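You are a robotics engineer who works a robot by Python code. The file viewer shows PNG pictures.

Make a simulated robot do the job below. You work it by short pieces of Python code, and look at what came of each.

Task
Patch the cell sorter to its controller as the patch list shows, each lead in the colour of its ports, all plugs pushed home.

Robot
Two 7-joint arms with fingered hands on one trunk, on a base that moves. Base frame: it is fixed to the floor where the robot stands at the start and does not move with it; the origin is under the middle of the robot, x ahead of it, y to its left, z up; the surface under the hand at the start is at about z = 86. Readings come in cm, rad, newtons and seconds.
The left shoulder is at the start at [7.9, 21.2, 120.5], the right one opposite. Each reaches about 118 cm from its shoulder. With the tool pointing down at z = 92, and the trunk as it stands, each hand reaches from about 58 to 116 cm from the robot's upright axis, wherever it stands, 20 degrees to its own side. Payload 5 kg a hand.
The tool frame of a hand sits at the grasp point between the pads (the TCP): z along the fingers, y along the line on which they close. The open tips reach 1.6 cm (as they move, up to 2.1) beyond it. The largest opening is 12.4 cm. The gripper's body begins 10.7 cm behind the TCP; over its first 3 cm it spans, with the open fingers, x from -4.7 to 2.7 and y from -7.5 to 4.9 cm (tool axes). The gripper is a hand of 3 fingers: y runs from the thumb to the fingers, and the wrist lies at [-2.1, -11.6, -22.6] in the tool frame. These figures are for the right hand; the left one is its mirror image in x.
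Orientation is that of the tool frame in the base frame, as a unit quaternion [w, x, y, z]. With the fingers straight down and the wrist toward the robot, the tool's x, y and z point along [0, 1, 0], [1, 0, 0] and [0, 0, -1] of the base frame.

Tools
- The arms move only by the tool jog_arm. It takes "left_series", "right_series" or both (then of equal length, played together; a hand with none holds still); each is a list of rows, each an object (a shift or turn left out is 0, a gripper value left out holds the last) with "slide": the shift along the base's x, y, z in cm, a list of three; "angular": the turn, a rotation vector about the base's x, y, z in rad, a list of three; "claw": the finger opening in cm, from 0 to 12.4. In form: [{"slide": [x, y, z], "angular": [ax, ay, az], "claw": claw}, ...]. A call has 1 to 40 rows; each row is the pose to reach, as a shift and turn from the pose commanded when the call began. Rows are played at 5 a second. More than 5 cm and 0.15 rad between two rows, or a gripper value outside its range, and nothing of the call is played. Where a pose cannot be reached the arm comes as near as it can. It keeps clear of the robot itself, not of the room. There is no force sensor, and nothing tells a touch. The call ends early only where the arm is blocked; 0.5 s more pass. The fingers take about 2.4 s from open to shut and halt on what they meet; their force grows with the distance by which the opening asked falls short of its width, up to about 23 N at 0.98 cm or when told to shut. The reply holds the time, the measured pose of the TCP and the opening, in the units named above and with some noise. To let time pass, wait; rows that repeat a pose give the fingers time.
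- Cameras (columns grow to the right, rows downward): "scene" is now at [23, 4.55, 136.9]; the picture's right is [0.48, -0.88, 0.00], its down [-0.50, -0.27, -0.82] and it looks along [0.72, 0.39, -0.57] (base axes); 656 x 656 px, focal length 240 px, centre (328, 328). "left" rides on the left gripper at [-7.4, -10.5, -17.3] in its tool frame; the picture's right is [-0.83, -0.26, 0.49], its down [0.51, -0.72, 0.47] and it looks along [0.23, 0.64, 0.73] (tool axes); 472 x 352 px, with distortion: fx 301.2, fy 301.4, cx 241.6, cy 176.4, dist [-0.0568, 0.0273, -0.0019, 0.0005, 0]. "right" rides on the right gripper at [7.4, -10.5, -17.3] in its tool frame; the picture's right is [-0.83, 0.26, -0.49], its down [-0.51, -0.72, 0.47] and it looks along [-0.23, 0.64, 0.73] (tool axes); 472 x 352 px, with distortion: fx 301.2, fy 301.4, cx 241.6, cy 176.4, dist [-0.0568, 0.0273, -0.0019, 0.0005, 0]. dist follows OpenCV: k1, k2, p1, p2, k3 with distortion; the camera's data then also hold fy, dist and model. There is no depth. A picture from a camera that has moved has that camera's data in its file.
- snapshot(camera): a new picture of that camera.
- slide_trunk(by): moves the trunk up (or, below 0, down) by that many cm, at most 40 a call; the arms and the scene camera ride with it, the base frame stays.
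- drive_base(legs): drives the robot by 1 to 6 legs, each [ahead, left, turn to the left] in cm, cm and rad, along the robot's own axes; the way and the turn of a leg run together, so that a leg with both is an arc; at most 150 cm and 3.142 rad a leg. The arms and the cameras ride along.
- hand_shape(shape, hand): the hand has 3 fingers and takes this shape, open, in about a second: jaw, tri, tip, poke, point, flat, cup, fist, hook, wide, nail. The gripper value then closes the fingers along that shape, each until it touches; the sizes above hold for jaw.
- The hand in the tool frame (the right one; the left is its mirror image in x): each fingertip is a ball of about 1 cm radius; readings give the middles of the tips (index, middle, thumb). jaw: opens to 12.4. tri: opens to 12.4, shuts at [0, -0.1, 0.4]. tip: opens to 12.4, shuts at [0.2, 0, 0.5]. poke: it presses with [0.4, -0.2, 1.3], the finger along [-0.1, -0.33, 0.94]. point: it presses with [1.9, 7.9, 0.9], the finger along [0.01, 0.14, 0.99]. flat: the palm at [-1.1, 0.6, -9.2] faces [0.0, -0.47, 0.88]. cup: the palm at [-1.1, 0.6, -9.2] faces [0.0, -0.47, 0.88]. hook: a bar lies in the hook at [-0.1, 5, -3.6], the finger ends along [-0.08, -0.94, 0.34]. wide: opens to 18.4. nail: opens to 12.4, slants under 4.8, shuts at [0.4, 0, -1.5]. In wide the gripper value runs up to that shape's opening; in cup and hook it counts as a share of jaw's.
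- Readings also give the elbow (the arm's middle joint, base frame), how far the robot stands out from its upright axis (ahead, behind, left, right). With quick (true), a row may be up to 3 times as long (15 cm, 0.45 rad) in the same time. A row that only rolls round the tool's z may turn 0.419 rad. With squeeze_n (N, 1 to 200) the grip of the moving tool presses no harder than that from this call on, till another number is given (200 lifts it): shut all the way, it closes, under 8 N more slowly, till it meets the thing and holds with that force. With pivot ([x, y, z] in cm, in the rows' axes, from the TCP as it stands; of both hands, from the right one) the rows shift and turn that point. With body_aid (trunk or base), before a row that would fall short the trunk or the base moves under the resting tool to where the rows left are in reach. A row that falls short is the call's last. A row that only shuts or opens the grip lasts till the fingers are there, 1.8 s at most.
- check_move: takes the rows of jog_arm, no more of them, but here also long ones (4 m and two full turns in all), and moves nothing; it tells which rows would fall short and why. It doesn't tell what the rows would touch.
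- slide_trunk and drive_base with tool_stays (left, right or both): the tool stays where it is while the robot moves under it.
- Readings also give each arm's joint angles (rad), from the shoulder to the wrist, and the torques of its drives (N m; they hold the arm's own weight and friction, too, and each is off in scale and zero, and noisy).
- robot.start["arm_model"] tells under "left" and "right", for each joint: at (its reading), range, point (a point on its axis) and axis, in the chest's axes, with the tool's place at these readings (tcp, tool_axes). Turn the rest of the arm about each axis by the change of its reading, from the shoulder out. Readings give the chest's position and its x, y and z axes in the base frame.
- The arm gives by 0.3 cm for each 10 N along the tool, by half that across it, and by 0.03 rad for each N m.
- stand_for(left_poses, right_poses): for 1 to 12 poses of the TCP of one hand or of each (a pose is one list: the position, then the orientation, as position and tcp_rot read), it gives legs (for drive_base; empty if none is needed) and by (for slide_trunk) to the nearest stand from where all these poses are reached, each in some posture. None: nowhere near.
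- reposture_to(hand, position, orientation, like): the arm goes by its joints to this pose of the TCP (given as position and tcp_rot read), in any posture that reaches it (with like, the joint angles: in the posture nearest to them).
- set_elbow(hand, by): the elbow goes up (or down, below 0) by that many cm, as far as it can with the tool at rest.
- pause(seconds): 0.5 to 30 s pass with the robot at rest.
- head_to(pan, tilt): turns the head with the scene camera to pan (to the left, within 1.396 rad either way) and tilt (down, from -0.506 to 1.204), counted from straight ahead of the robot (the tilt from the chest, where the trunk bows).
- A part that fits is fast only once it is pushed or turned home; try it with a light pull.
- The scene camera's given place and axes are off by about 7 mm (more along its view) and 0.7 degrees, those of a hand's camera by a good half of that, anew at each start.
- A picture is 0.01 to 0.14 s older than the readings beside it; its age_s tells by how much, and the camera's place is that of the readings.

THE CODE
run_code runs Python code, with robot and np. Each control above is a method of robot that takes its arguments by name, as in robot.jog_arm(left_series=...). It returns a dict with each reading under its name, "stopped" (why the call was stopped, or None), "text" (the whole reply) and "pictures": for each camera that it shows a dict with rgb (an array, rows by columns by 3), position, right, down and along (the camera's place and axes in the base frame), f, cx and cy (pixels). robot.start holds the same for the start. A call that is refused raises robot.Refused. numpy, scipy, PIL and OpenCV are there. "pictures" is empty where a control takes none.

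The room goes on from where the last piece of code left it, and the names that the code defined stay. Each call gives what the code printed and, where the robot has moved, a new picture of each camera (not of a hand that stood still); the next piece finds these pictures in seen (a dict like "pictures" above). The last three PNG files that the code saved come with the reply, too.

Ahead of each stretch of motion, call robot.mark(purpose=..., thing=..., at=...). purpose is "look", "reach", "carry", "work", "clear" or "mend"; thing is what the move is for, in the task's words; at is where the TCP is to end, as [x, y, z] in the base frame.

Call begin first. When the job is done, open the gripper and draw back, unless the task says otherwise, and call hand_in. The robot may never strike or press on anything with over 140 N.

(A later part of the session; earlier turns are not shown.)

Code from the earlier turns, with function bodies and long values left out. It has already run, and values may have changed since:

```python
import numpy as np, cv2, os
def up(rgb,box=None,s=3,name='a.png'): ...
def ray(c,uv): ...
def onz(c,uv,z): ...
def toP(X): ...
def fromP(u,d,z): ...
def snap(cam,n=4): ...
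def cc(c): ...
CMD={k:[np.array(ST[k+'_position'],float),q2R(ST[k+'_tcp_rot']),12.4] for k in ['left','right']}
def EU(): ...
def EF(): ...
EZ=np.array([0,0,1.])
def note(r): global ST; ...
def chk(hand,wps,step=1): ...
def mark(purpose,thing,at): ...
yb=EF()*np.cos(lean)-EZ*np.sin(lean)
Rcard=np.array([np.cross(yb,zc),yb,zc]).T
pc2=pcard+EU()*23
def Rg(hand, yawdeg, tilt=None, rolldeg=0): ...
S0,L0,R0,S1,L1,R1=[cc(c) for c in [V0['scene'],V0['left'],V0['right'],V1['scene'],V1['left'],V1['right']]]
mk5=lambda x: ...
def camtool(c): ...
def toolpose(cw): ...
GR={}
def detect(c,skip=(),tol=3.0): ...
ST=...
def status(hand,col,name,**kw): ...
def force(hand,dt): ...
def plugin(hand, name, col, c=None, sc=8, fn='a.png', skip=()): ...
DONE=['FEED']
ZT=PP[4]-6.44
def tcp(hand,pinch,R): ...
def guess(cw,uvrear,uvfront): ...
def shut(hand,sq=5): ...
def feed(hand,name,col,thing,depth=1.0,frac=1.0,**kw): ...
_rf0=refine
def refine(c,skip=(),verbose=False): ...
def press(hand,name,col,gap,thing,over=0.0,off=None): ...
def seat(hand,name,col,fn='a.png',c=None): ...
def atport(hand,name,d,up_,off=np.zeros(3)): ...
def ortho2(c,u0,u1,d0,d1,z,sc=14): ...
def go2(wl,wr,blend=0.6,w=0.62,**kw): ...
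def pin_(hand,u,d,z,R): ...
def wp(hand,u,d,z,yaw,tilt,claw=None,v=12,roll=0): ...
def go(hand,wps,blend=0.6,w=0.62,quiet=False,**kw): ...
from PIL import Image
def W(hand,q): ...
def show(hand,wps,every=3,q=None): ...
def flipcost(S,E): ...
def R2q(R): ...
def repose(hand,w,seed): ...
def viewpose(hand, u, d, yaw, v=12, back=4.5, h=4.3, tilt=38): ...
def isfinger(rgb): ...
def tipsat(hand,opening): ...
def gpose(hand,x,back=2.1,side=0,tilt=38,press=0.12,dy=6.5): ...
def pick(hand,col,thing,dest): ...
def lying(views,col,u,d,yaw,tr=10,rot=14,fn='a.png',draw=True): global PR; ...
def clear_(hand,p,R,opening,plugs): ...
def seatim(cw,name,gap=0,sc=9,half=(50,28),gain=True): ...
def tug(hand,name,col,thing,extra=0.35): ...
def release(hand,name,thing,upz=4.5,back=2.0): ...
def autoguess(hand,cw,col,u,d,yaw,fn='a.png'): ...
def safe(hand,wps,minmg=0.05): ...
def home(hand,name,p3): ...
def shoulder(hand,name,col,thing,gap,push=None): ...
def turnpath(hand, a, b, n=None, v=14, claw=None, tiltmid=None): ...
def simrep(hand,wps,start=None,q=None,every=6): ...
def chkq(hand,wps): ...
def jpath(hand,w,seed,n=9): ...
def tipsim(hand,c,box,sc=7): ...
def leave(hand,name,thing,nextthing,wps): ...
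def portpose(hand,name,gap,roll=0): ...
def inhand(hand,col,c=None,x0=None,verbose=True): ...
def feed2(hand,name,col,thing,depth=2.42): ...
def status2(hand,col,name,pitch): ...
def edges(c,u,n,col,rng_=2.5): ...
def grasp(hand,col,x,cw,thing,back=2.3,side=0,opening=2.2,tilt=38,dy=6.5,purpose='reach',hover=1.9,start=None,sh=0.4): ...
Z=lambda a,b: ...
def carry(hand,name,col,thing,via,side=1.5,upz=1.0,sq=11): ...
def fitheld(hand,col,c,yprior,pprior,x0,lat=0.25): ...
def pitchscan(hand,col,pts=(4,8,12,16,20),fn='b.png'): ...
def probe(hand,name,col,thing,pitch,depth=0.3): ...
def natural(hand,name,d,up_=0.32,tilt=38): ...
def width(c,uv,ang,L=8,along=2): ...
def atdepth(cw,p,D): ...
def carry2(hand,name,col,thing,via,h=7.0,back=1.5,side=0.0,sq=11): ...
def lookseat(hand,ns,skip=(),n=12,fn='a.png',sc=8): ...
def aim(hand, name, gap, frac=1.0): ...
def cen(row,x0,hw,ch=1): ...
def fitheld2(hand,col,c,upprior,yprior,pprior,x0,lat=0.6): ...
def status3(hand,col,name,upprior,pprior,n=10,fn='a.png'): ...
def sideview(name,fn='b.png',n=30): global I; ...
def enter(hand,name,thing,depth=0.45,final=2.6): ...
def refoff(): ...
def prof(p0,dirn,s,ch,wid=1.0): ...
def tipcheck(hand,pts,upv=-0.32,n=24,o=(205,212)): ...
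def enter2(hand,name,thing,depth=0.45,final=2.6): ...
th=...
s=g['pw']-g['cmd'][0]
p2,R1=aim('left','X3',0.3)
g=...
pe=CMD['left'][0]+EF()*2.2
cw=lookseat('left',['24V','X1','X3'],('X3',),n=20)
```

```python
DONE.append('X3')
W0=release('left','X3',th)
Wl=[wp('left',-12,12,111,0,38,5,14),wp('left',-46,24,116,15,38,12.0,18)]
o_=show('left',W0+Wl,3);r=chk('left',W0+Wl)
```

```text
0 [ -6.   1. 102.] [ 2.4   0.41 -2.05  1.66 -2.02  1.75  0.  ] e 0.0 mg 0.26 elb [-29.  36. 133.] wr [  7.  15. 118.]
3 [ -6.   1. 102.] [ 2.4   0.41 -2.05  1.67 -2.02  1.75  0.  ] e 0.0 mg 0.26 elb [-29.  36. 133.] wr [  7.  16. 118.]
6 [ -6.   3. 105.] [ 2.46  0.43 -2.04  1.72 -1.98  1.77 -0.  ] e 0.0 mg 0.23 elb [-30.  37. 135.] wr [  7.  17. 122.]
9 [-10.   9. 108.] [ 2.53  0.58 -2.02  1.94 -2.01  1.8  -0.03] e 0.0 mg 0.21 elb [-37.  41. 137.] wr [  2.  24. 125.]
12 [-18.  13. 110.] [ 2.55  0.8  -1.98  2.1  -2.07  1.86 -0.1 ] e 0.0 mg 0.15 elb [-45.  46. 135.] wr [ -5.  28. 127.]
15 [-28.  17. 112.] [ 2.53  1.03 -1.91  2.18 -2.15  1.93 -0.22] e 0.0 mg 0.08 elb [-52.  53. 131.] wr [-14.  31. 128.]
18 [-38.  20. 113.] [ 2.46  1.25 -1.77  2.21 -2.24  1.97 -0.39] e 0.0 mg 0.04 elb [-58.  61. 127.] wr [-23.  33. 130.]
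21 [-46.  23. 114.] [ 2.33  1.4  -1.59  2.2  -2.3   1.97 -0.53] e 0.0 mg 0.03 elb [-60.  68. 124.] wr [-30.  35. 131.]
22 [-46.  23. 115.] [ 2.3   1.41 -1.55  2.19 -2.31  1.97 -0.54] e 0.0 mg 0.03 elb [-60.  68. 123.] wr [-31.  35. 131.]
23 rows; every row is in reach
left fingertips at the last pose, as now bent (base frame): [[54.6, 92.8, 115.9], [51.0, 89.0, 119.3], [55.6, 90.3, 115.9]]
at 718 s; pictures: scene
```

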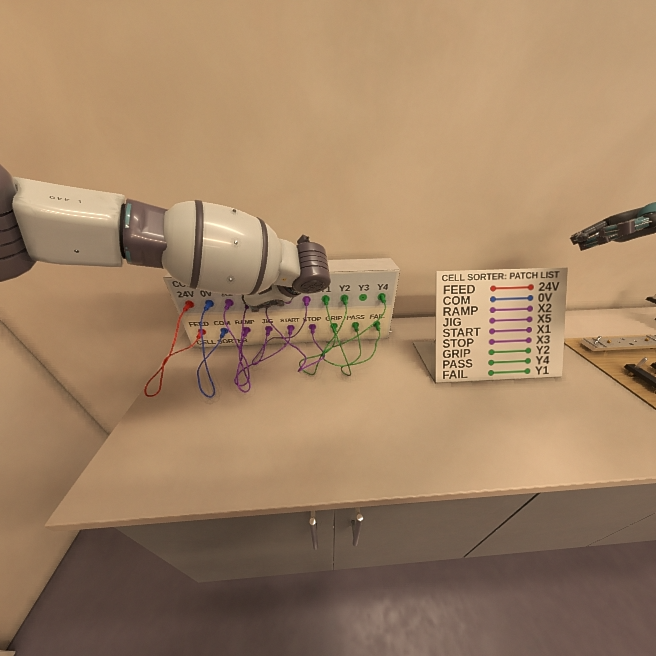

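```python
Wl=[wp('left',-12,12,111,0,36,4,14),wp('left',-44,22,115,0,32,12.0,18)]
mark('clear',th+' in X3',Wl[-1][0])
if safe('left',W0+Wl): go('left',W0+Wl,blend=0.4)
cs=refine(snap('scene',20),verbose=True);up(cs['rgb'],(135,250,415,410),5,'a.png')
cr=snap('right',20);up(cr['rgb'],(50,195,215,335),7,'b.png')
```

```text
23 rows; every row is in reach
left fingertips at the last pose, as now bent (base frame): [[57.4, 91.5, 114.9], [53.3, 88.8, 118.8], [57.7, 88.8, 114.9]]
sim: err 0.0 margin 0.14 |q2| range 0.41 1.43 elbow z min 123 q end [ 2.23  1.43 -1.47  2.17 -2.26  1.82 -0.8 ]
left t 724.4 stop None P [-44.12  21.47 113.44] meas-cmd [-0.08  0.   -0.03] rot [-0.    -0.001  0.002] gap 9.32 q [2.642, 1.419, -1.899, 2.176, -2.217, 1.775, -0.757]
['X4', 'Y3'] [-0.001  0.008 -0.01  -0.    -0.     0.   ] 0.06524486183747058
at 725 s; pictures: scene, left, a.png, b.png
```

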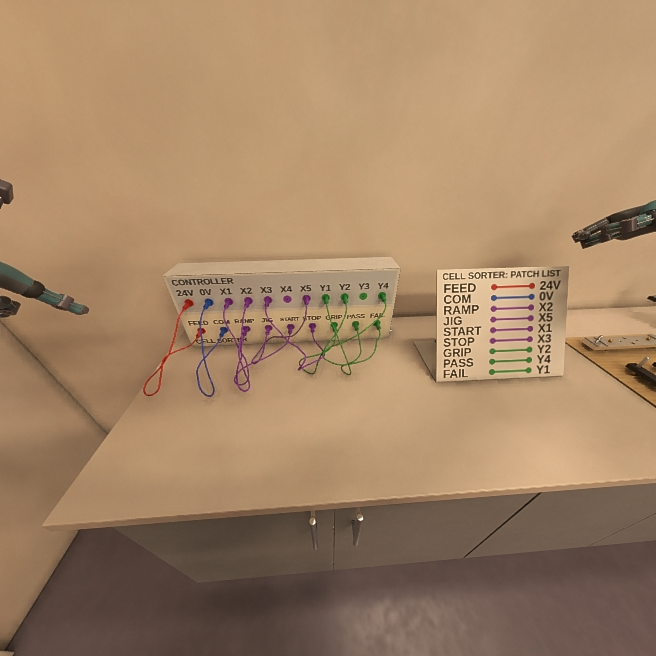

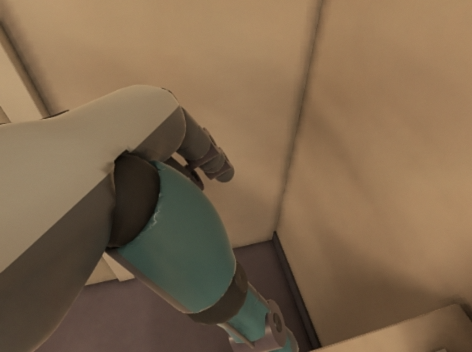

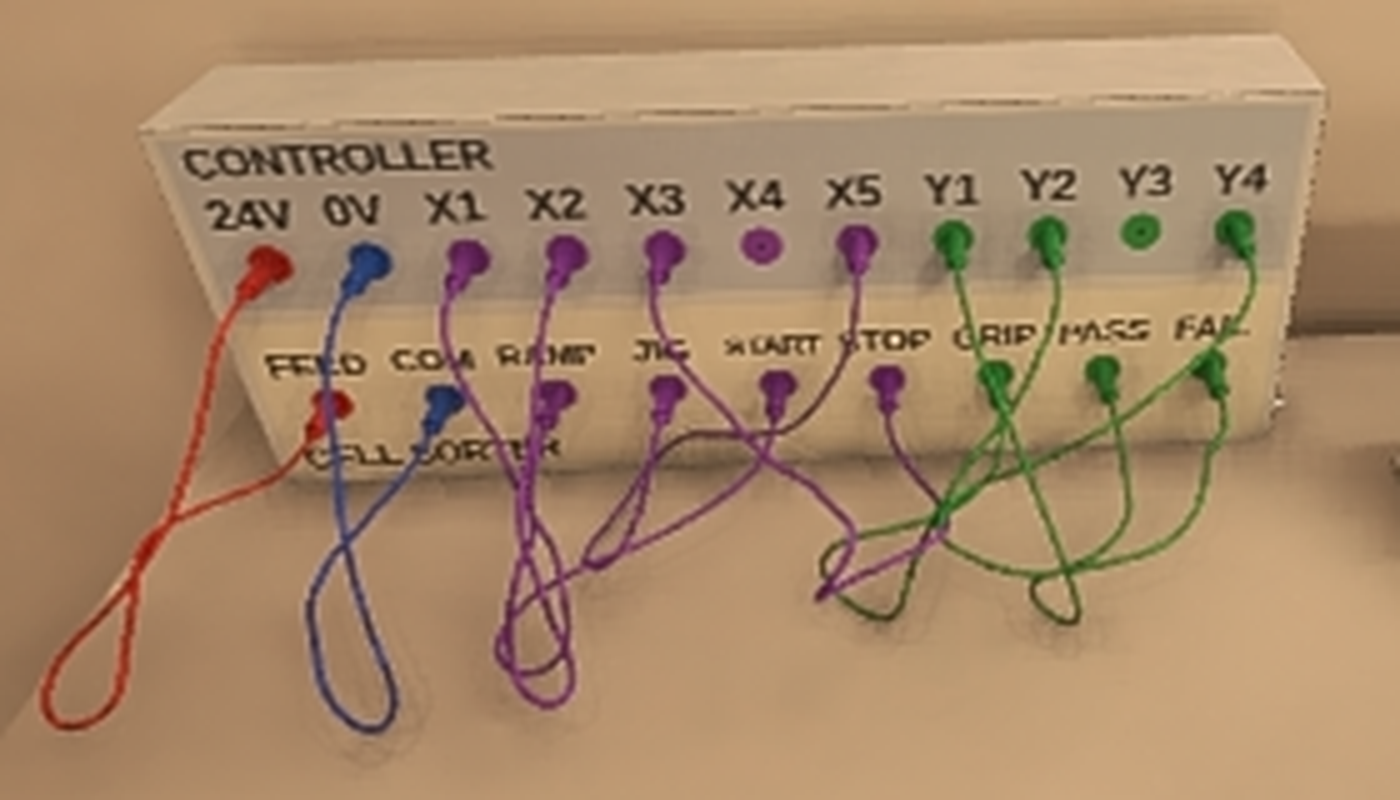

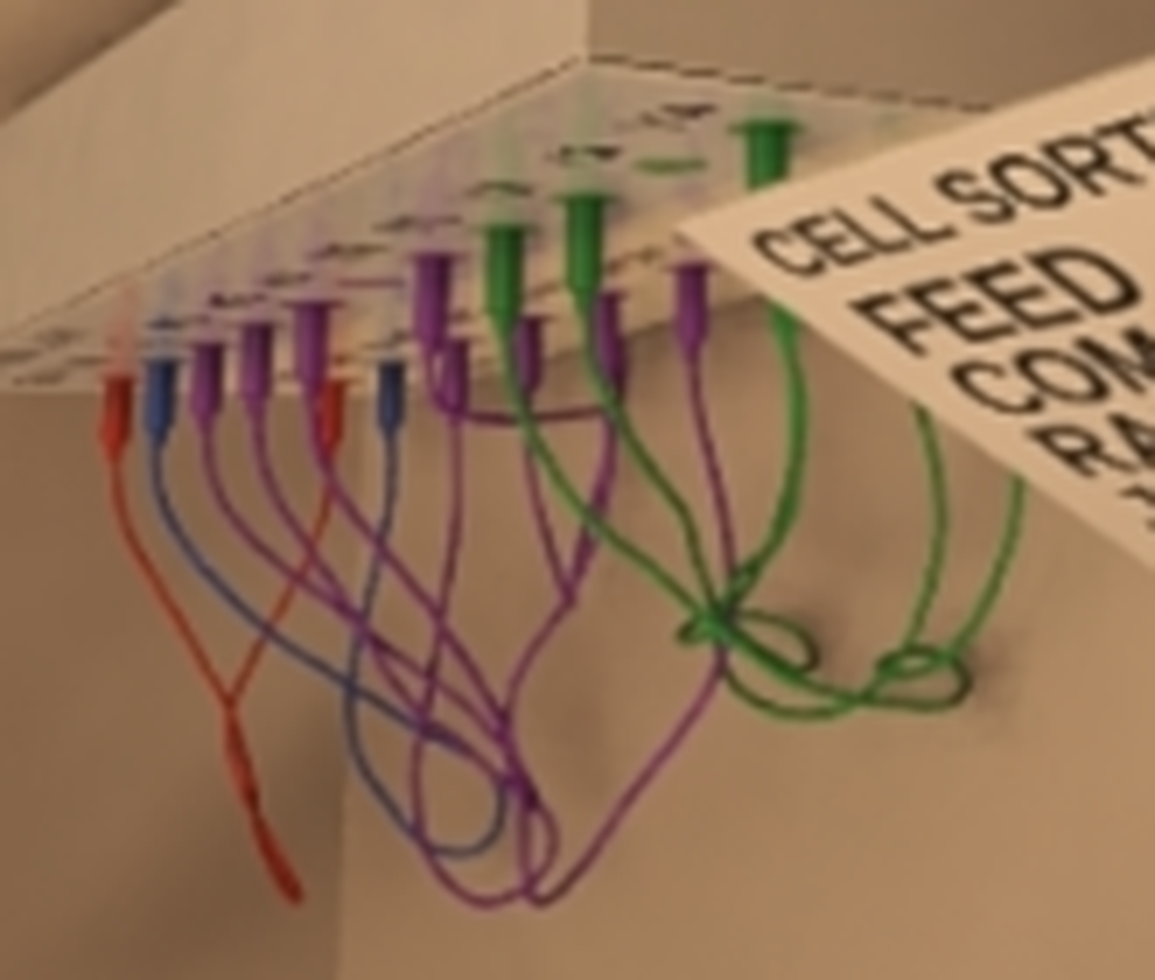

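```python
crw=cc(cr)
def s2(p): return np.array([135+p[0]/5-0.5,250+p[1]/5-0.5])
def r2(p): return np.array([50+p[0]/7-0.5,195+p[1]/7-0.5+1.2])
def match(ps,poly):
    # scene point against a polyline in the right camera
    best=None;poly=np.array(poly,float)
    for a,b in zip(poly[:-1],poly[1:]):
        for f in np.linspace(0,1,30):
            q=r2(a+(b-a)*f);o1,d1=np.split(np.ravel(ray(cs,s2(ps))),2);o2,d2=np.split(np.ravel(ray(crw,q)),2)
            t=np.linalg.lstsq(np.c_[d1,-d2],o2-o1,rcond=None)[0];A,B=o1+d1*t[0],o2+d2*t[1];e=np.linalg.norm(A-B)
            if best is None or e<best[0]: best=(e,(A+B)/2)
    X=toP(best[1]);return X.round(1),round(best[0],2),'room',round(20-0.56*(X[2]-ZT)-X[1],1)
Y4c=[(770,190),(785,310),(800,400),(795,500),(760,570),(720,615)]
for ps in [(1252,280),(1225,345),(1170,388),(1110,420),(1050,450)]: print('Y4',match(ps,Y4c))
Fc=[(1020,480),(1010,560),(985,620),(950,660),(880,695),(810,715)]
for ps in [(1215,440),(1200,505),(1165,545),(1110,563)]: print('FAIL',match(ps,Fc))
Pc=[(920,405),(938,480),(935,570),(905,640),(870,690),(810,715)]
for ps in [(1122,460),(1127,510),(1100,550)]: print('PASS',match(ps,Pc))
up(cs['rgb'],(395,255,585,395),7,'a.png')
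print('card corners on table',toP(onz(cs,(436.5,381.5),ZT)).round(1),toP(onz(cs,(564,376),ZT)).round(1))
```

```text
Y4 (array([ 28.4,   4.9, 101.9]), np.float64(0.03), 'room', np.float64(6.3))
Y4 (array([26.2,  8.6, 99.9]), np.float64(0.01), 'room', np.float64(3.8))
Y4 (array([23. ,  9.7, 97.9]), np.float64(0.02), 'room', np.float64(3.7))
Y4 (array([19.7,  9.6, 95.8]), np.float64(0.03), 'room', np.float64(5.0))
Y4 (array([16.4,  9.4, 93.7]), np.float64(0.0), 'room', np.float64(6.4))
FAIL (array([24.1, 17. , 99. ]), np.float64(1.42), 'room', np.float64(-4.1))
FAIL (array([25. , 11.5, 90.7]), np.float64(0.0), 'room', np.float64(6.0))
FAIL (array([22.7, 13.2, 89.3]), np.float64(0.0), 'room', np.float64(5.1))
FAIL (array([18.7, 17.2, 91.9]), np.float64(0.0), 'room', np.float64(-0.4))
PASS (array([21. ,  8. , 91.5]), np.float64(0.03), 'room', np.float64(9.1))
PASS (array([20.7, 11.7, 90.8]), np.float64(0.03), 'room', np.float64(5.7))
PASS (array([18.7, 14.3, 90.2]), np.float64(0.0), 'room', np.float64(3.5))
card corners on table [40.7 20.5 86.2] [77.2 21.2 86.2]
at 725 s; pictures: a.png
```

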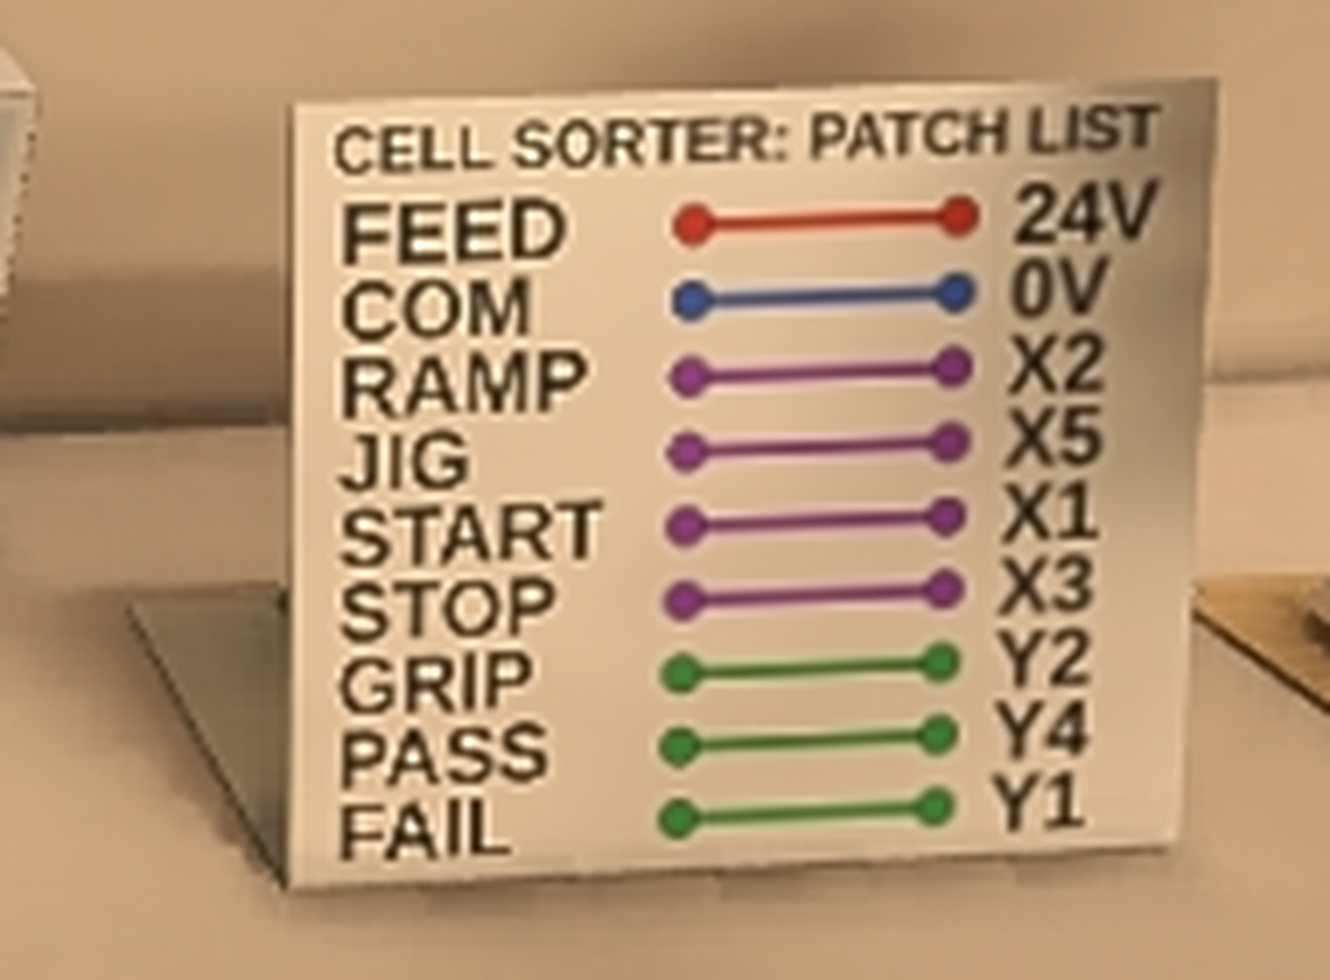

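```python
c0=snap('left',1);ct=camtool(c0)
def camat(hand,p,R,ct):
    c=dict(ct);c['position']=p+R@ct['position']
    for k in ('right','down','along'): c[k]=R@ct[k]
    return c
cA=camat('left',fromP(32.51,21.79,88.87),Rg('left',-83.5,38),ct)
for nm,uv in [('base back-left',(703/2.5-.5,285/2.5-.5)),('front-left',(826/2.5-.5,597/2.5-.5)),('wedge foot',(838/2.5-.5,288/2.5-.5)),('wedge bottom',(857/2.5-.5,320/2.5-.5))]:
    print(nm,toP(onz(cA,uv,ZT+0.25)).round(1))
cB=camat('left',fromP(27.65,30.74,87.72),Rg('left',-101.5,38),ct)
for nm,uv in [('base back-left',(234,57)),('front-left',(303,131)),('wedge foot',(275,55)),('wedge bottom',(299,75))]:
    print(nm,toP(onz(cB,uv,ZT+0.25)).round(1))
def onu(c,uv,u):
    o,d=np.split(np.ravel(ray(c,uv)),2);t=(u-toP(o)[0])/(d@EU());return toP(o+d*t)
print('wedge back edge',onu(cB,(298,22),49).round(1),onu(cA,(870/2.5-.5,245/2.5-.5),49).round(1))
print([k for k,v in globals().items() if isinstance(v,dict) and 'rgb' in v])
st=robot.start['pictures'];print(list(st))
Image.fromarray(st['scene']['rgb']).resize((1312,1312),Image.LANCZOS).save('a.png')
```

```text
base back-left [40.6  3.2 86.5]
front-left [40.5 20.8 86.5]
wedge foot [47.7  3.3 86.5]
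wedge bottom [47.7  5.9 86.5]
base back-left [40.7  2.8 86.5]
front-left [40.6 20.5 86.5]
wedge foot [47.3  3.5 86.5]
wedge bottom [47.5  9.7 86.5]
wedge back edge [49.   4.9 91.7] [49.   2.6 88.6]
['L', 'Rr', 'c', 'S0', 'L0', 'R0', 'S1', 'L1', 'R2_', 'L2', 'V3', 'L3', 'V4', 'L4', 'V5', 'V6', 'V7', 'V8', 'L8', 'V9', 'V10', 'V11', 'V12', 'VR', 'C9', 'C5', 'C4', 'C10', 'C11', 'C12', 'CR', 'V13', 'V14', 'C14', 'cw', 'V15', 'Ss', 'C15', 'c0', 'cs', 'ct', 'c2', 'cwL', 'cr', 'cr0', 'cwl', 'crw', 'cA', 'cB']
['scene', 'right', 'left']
at 725 s; pictures: a.png
```

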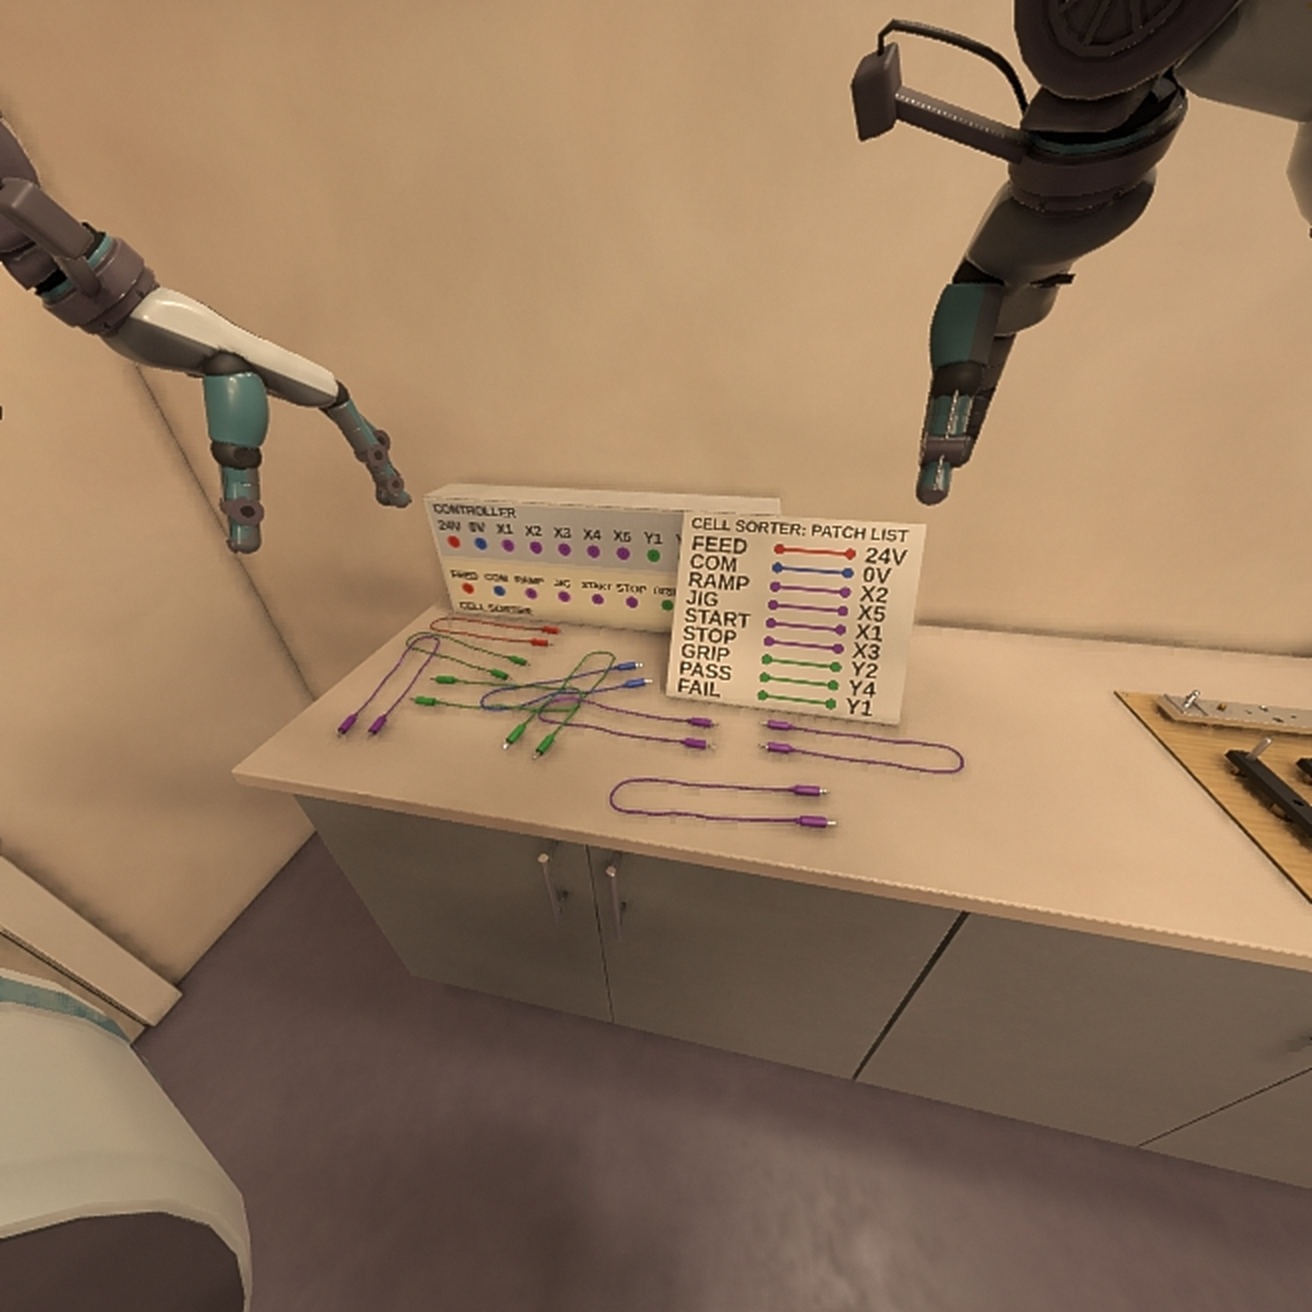

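```python
ks=['S0','S1','Ss','L1','R2_','L2','V3','V4','V5','V6','V7','V8','V9','V10','V11','V12','VR','V13','V14','V15']
th_=[]
for k in ks:
    im=np.array(Image.fromarray(np.asarray(globals()[k]['rgb']).astype(np.uint8)).resize((300,240)));cv2.putText(im,k,(5,20),0,0.7,(255,255,0),2);th_.append(im)
Image.fromarray(np.vstack([np.hstack(th_[i:i+5]) for i in range(0,20,5)])).save('a.png')
print('wedge back edge',onu(cB,(298,22),47.5).round(1),onu(cA,(870/2.5-.5,245/2.5-.5),47.6).round(1))
cC=camat('left',fromP(24.24,29.98,88.94),Rg('left',-99.5,38),ct)
print([toP(onz(cC,uv,ZT+0.25)).round(1) for uv in [(262,66),(335,140),(301,66),(332,92)]],onu(cC,(335,22),47.5).round(1))
```

```text
wedge back edge [47.5  6.7 92.5] [47.6  4.6 89.8]
[array([40.6,  2.8, 86.5]), array([40.9, 20.5, 86.5]), array([46.9,  3.9, 86.5]), array([47.2, 11.6, 86.5])] [47.5  7.5 94.4]
at 725 s; pictures: a.png
```

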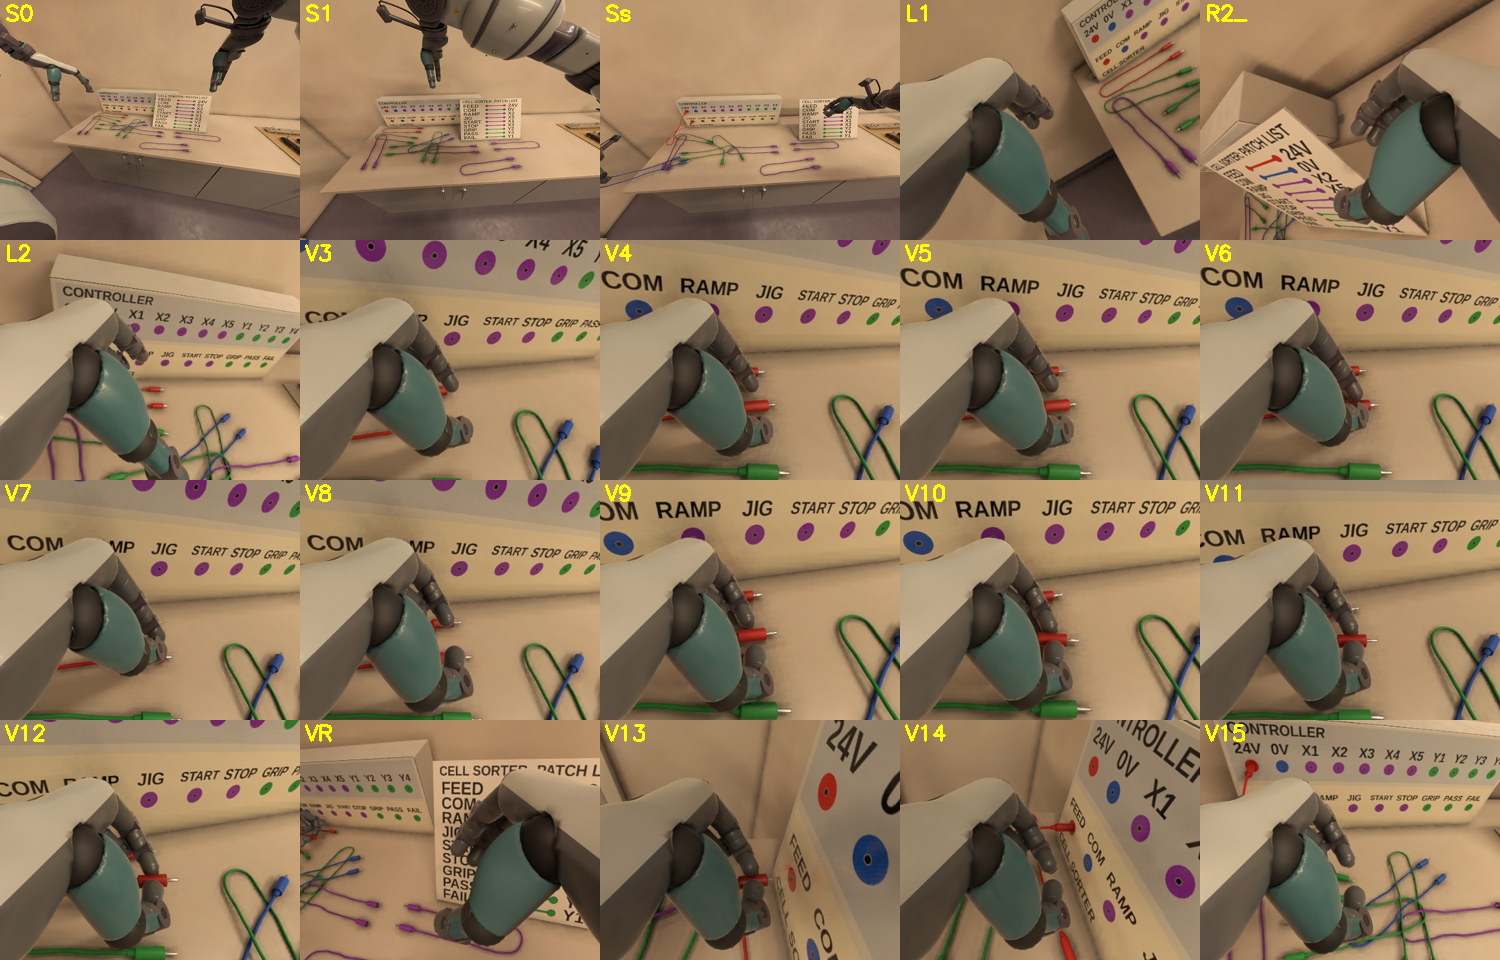

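```python
s1_=_rf0(S1,('Y2','Y3','Y4','GRIP','PASS','FAIL'),True);s0_=cc(S0)
print(toP(s1_['position']).round(1),toP(cs['position']).round(1))
a=ortho2(s1_,10,82,12,28,ZT,18);b=ortho2(cs,10,82,12,28,ZT,18)
Image.fromarray(np.vstack([a,b])).save('a.png')
up(S1['rgb'],(330,255,510,395),6,'b.png')
```

```text
['24V', '0V', 'X1', 'X2', 'X3', 'X4', 'X5', 'Y1', 'FEED', 'COM', 'RAMP', 'JIG', 'START', 'STOP'] [-0.167 -0.022  0.4    0.001 -0.    -0.007] 0.42849404833827975
[  8.4  64.4 136.8] [  8.3  63.9 136.7]
at 725 s; pictures: a.png, b.png
```

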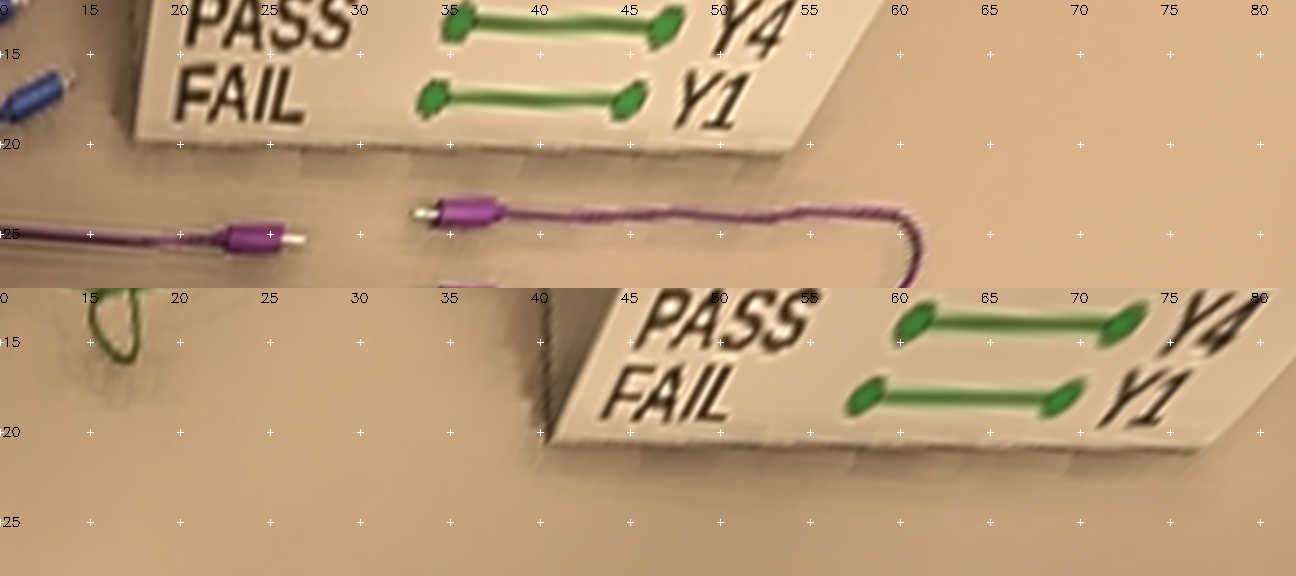

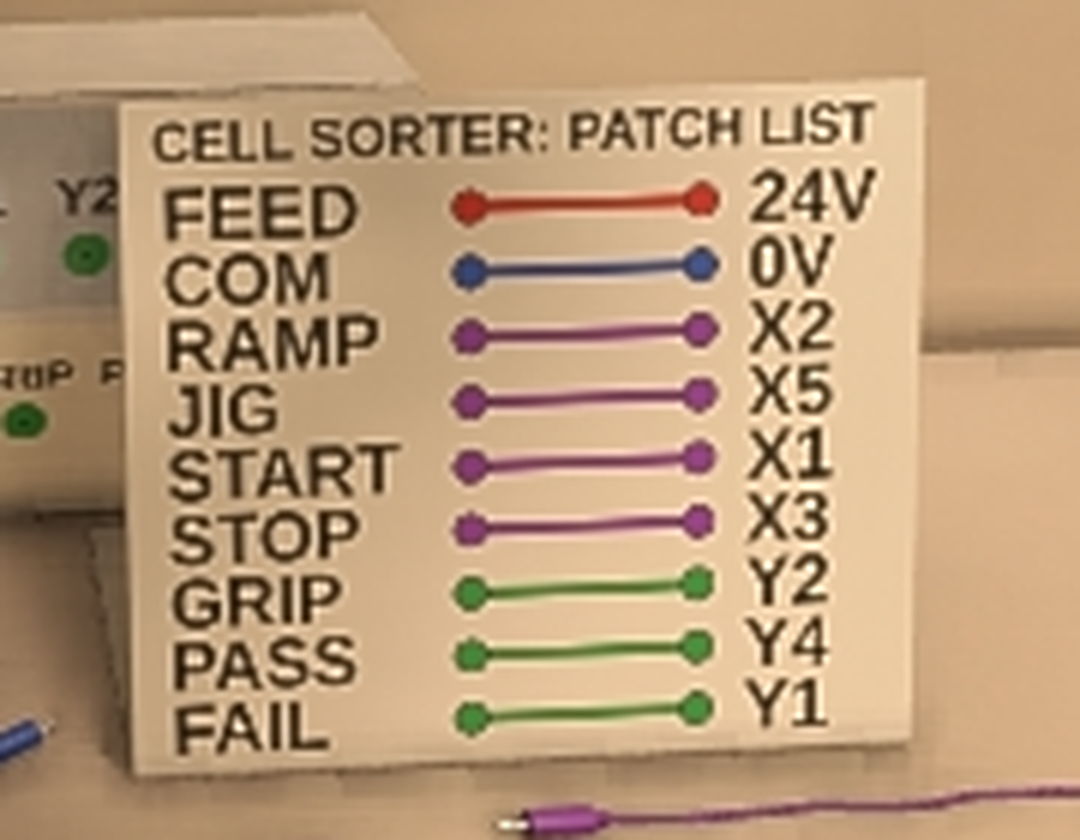

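```python
pg=pc2-EF()*0.4
mark('reach','patch list card',pg)
r=robot.hand_shape(shape='jaw',hand='right');note(r);CMD['right'][2]=12.4;print(ST['right_finger_gap'],ST['right_fingertips'],r['stopped'])
Wg=[(pg+EZ*14+EF()*4.5-EU()*2.5,Rcard,10.5,10),(pg+EZ*5+EF()*2.2-EU()*0.8,Rcard,9,9),(pg,Rcard,7,7)]
o_=show('right',Wg+[(pg-EU()*20.2,None,None,7)],3);r=chk('right',Wg+[(pg-EU()*20.2,None,None,7)])
c=cc(snap('right',6));Image.fromarray(c['rgb']).resize((1180,880),Image.LANCZOS).save('a.png')
```

```text
11.18 [[0.77, 6.97, 0.46], [-1.57, 6.27, 0.5], [0.07, -6.94, 0.37]] None
0 [ 70.  12. 122.] [ 2.28  1.16 -1.58  0.76 -0.61  1.6  -2.68] e 0.0 mg 0.32 elb [ 71.  58. 125.] wr [ 92.  20. 132.]
3 [ 71.   9. 119.] [ 2.13  1.03 -1.32  0.55 -0.77  1.68 -2.74] e 0.0 mg 0.26 elb [ 68.  53. 122.] wr [ 93.  16. 129.]
6 [ 71.   7. 114.] [ 2.08  0.92 -1.21  0.33 -0.87  1.74 -2.85] e 0.0 mg 0.15 elb [ 65.  49. 121.] wr [ 94.  15. 124.]
9 [ 72.   9. 109.] [ 1.96  0.96 -1.1   0.39 -0.9   1.71 -2.88] e 0.0 mg 0.13 elb [ 66.  50. 118.] wr [ 95.  16. 119.]
12 [ 73.  10. 105.] [ 1.84  1.   -1.    0.46 -0.92  1.69 -2.89] e 0.0 mg 0.11 elb [ 68.  52. 115.] wr [ 95.  18. 115.]
15 [ 72.  11. 103.] [ 1.7   1.06 -0.89  0.62 -0.92  1.62 -2.85] e 0.0 mg 0.15 elb [ 69.  55. 113.] wr [ 94.  19. 113.]
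18 [ 68.  11. 103.] [ 1.57  1.1  -0.77  0.85 -0.93  1.52 -2.74] e 0.0 mg 0.26 elb [ 71.  58. 111.] wr [ 90.  19. 113.]
21 [ 64.  11. 103.] [ 1.46  1.12 -0.67  1.01 -0.95  1.45 -2.65] e 0.0 mg 0.35 elb [ 71.  60. 109.] wr [ 86.  19. 113.]
24 [ 59.  11. 103.] [ 1.37  1.12 -0.58  1.15 -0.99  1.38 -2.57] e 0.0 mg 0.43 elb [ 71.  61. 108.] wr [ 82.  19. 113.]
27 [ 55.  11. 103.] [ 1.3   1.11 -0.52  1.26 -1.03  1.33 -2.49] e 0.0 mg 0.51 elb [ 71.  62. 106.] wr [ 77.  19. 113.]
30 [ 53.  11. 103.] [ 1.26  1.09 -0.47  1.31 -1.07  1.31 -2.44] e 0.0 mg 0.56 elb [ 71.  62. 105.] wr [ 75.  19. 113.]
30 [ 53.  11. 103.] [ 1.26  1.09 -0.47  1.31 -1.07  1.31 -2.44] e 0.0 mg 0.56 elb [ 71.  62. 105.] wr [ 75.  19. 113.]
31 rows; every row is in reach
right fingertips at the last pose, as now bent (base frame): [[102.3, 3.1, 100.0], [101.4, 2.2, 97.9], [90.2, -1.1, 106.4]]
at 727 s; pictures: scene, right, a.png
```

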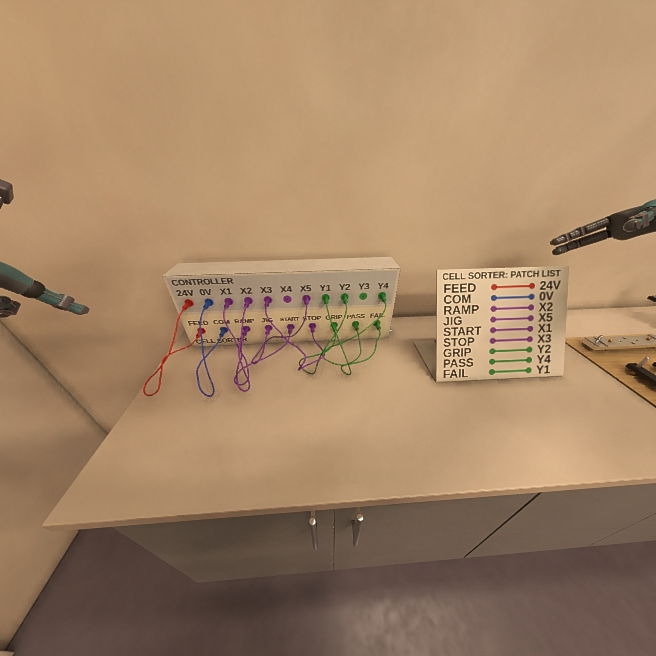

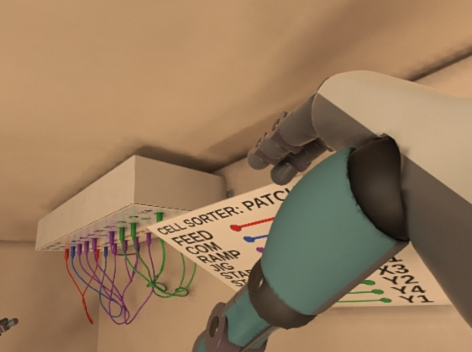

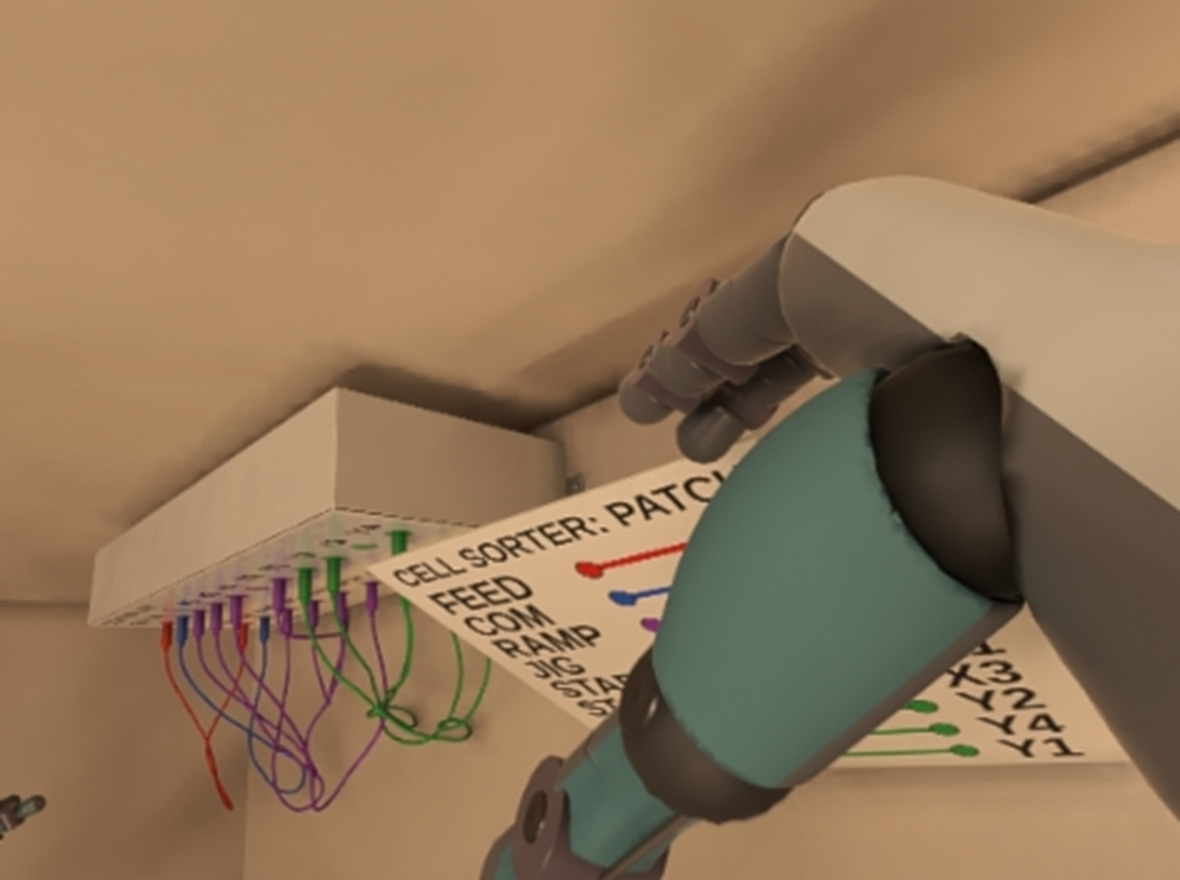

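```python
def tri2(c1,p1,c2,p2):
    o1,d1=np.split(np.ravel(ray(c1,p1)),2);o2,d2=np.split(np.ravel(ray(c2,p2)),2)
    t=np.linalg.lstsq(np.c_[d1,-d2],o2-o1,rcond=None)[0];A,B=o1+d1*t[0],o2+d2*t[1];return (A+B)/2,np.linalg.norm(A-B)
TL,e=tri2(cs,(436.4,269.2),c,(147.5,227.5+1.0));print(toP(TL).round(2),e)
RD,e=tri2(cs,(395+694/7-.5,255+224/7-.5),c,(590/2.5-.5,570/2.5-.5+1.0));print(toP(RD).round(2),e)
GD,e=tri2(cs,(395+937/7-.5,255+806/7-.5),c,(963/2.5-.5,750/2.5-.5+1.0));print(toP(GD).round(2),e)
BL,BR=fromP(40.6,20.5,ZT),fromP(76.8,21.0,ZT)
Pn=np.array([TL,RD,GD,BL,BR]);m=Pn.mean(0);n=np.linalg.svd(Pn-m)[2][2];n*=np.sign(n@yb);print('resid',((Pn-m)@n).round(2),'normal',np.round([n@EU(),-n@EF(),n[2]],3))
print('pg behind the face by',((pg-m)@n).round(2),' pc2',((pc2-m)@n).round(2))
for w in Wg: print(toP(w[0]).round(1),((w[0]-m)@n).round(2))
```

```text
[ 40.49   6.02 112.49] 0.6733851580753147
[ 56.01   8.62 108.35] 0.39260703399660724
[66.37 20.29 88.53] 0.19975703976462608
resid [ 0.02  0.02 -0.4   0.09  0.28] normal [ 0.017 -0.875 -0.485]
pg behind the face by 0.74  pc2 1.09
[ 71.    6.6 116.9] -2.15
[ 72.7   8.9 107.9] 0.23
[ 73.5  11.1 102.9] 0.74
at 727 s; pictures: none, as the robot has not moved
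```

```python
pg=pg-n*0.45
Wg=[(pg+EZ*15.3+EF()*5.3-EU()*3.2,Rcard,11,10),(pg+EZ*6+EF()*3.1-EU()*1.0,Rcard,9,9),(pg,Rcard,4.5,7)]
mark('reach','patch list card',pg)
if safe('right',Wg) and go('right',Wg,blend=0.4,squeeze_n=12):
    c=cc(snap('right',4));Image.fromarray(c['rgb']).resize((944,704),Image.LANCZOS).save('a.png')
    t=np.array(ST['right_fingertips']);pw,Rw=toolpose(c);print([round(float((pw+Rw@k-m)@n),2) for k in t],[toP(pw+Rw@k).round(1) for k in t])
    shut('right',12)
    cs2=refine(snap('scene',8));Image.fromarray(ortho2(cs2,10,82,12,28,ZT,18)).save('b.png')
```

```text
18 rows; every row is in reach
right fingertips at the last pose, as now bent (base frame): [[107.9, -16.3, 100.2], [106.9, -17.3, 98.1], [95.8, -20.5, 106.6]]
sim: err 0.0 margin 0.11 |q2| range 0.91 1.16 elbow z min 113 q end [ 1.74  1.03 -0.88  0.53 -0.96  1.67 -2.89]
right t 730.9 stop None P [ 73.48  11.51 103.1 ] meas-cmd [ 0.01 -0.03 -0.04] rot [-0.002  0.003 -0.001] gap 4.69 q [2.018, 1.082, -1.689, 0.552, -0.405, 1.562, -3.004]
[3.22, 3.48, -3.34] [array([ 72.8,   8.7, 102.2]), array([ 73.5,   9.6, 100.1]), array([ 73. ,  14.7, 104.8])]
shut: t 733.3 gap 0.04 [[0.91, 0.82, 0.52], [-1.48, 0.93, 0.41], [-0.03, -1.16, 0.33]]
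at 733 s; pictures: scene, right, a.png, b.png
```

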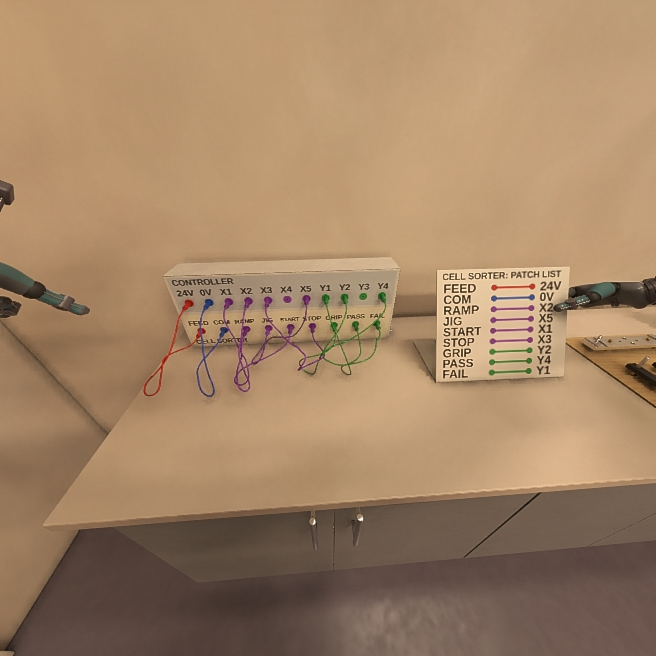

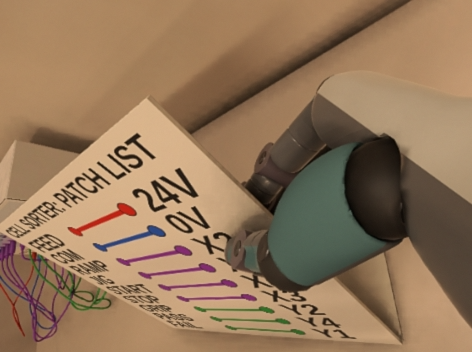

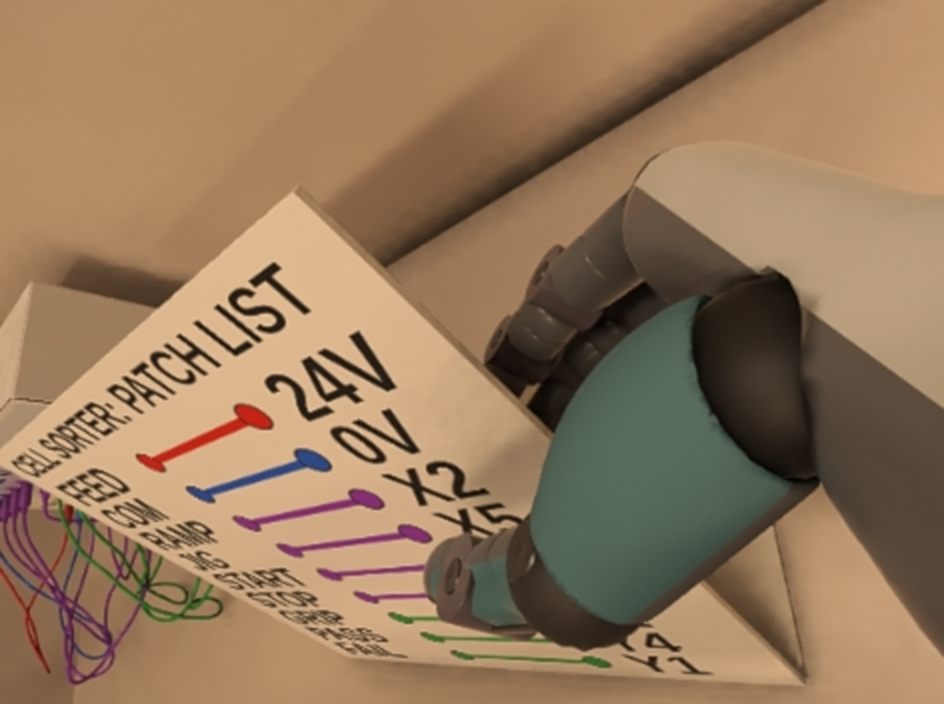

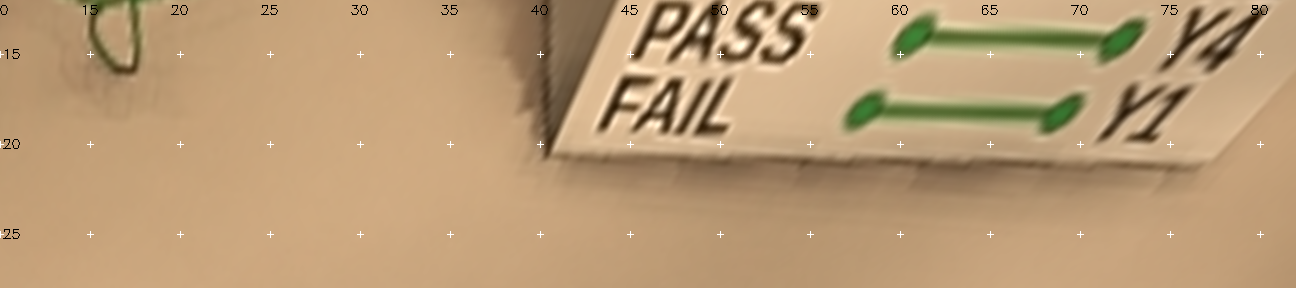

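```python
pe=pg-EU()*20.2;tq0=np.array(ST['right_joint torques'])
mark('carry','patch list card back to its place',pe)
Wc=[(pg-EU()*9.5,None,0,5)]
if safe('right',Wc): go('right',Wc,blend=0.5,squeeze_n=12)
cs2=refine(snap('scene',8));Image.fromarray(ortho2(cs2,10,82,-2,28,ZT,18)).save('b.png');up(cs2['rgb'],(290,255,560,400),5,'a.png')
```

```text
13 rows; every row is in reach
right fingertips at the last pose, as now bent (base frame): [[99.8, -8.7, 103.3], [99.1, -9.8, 101.3], [98.0, -9.8, 103.6]]
sim: err 0.0 margin 0.03 |q2| range 1.09 1.16 elbow z min 110 q end [ 1.47  1.15 -0.72  1.02 -0.91  1.43 -2.66]
right t 736.2 stop None P [ 63.98  11.64 103.23] meas-cmd [0.01 0.1  0.09] rot [-0.004 -0.001 -0.002] gap 0.0 q [2.049, 1.232, -1.695, 1.025, -0.452, 1.272, -2.855]
at 736 s; pictures: scene, right, b.png, a.png
```

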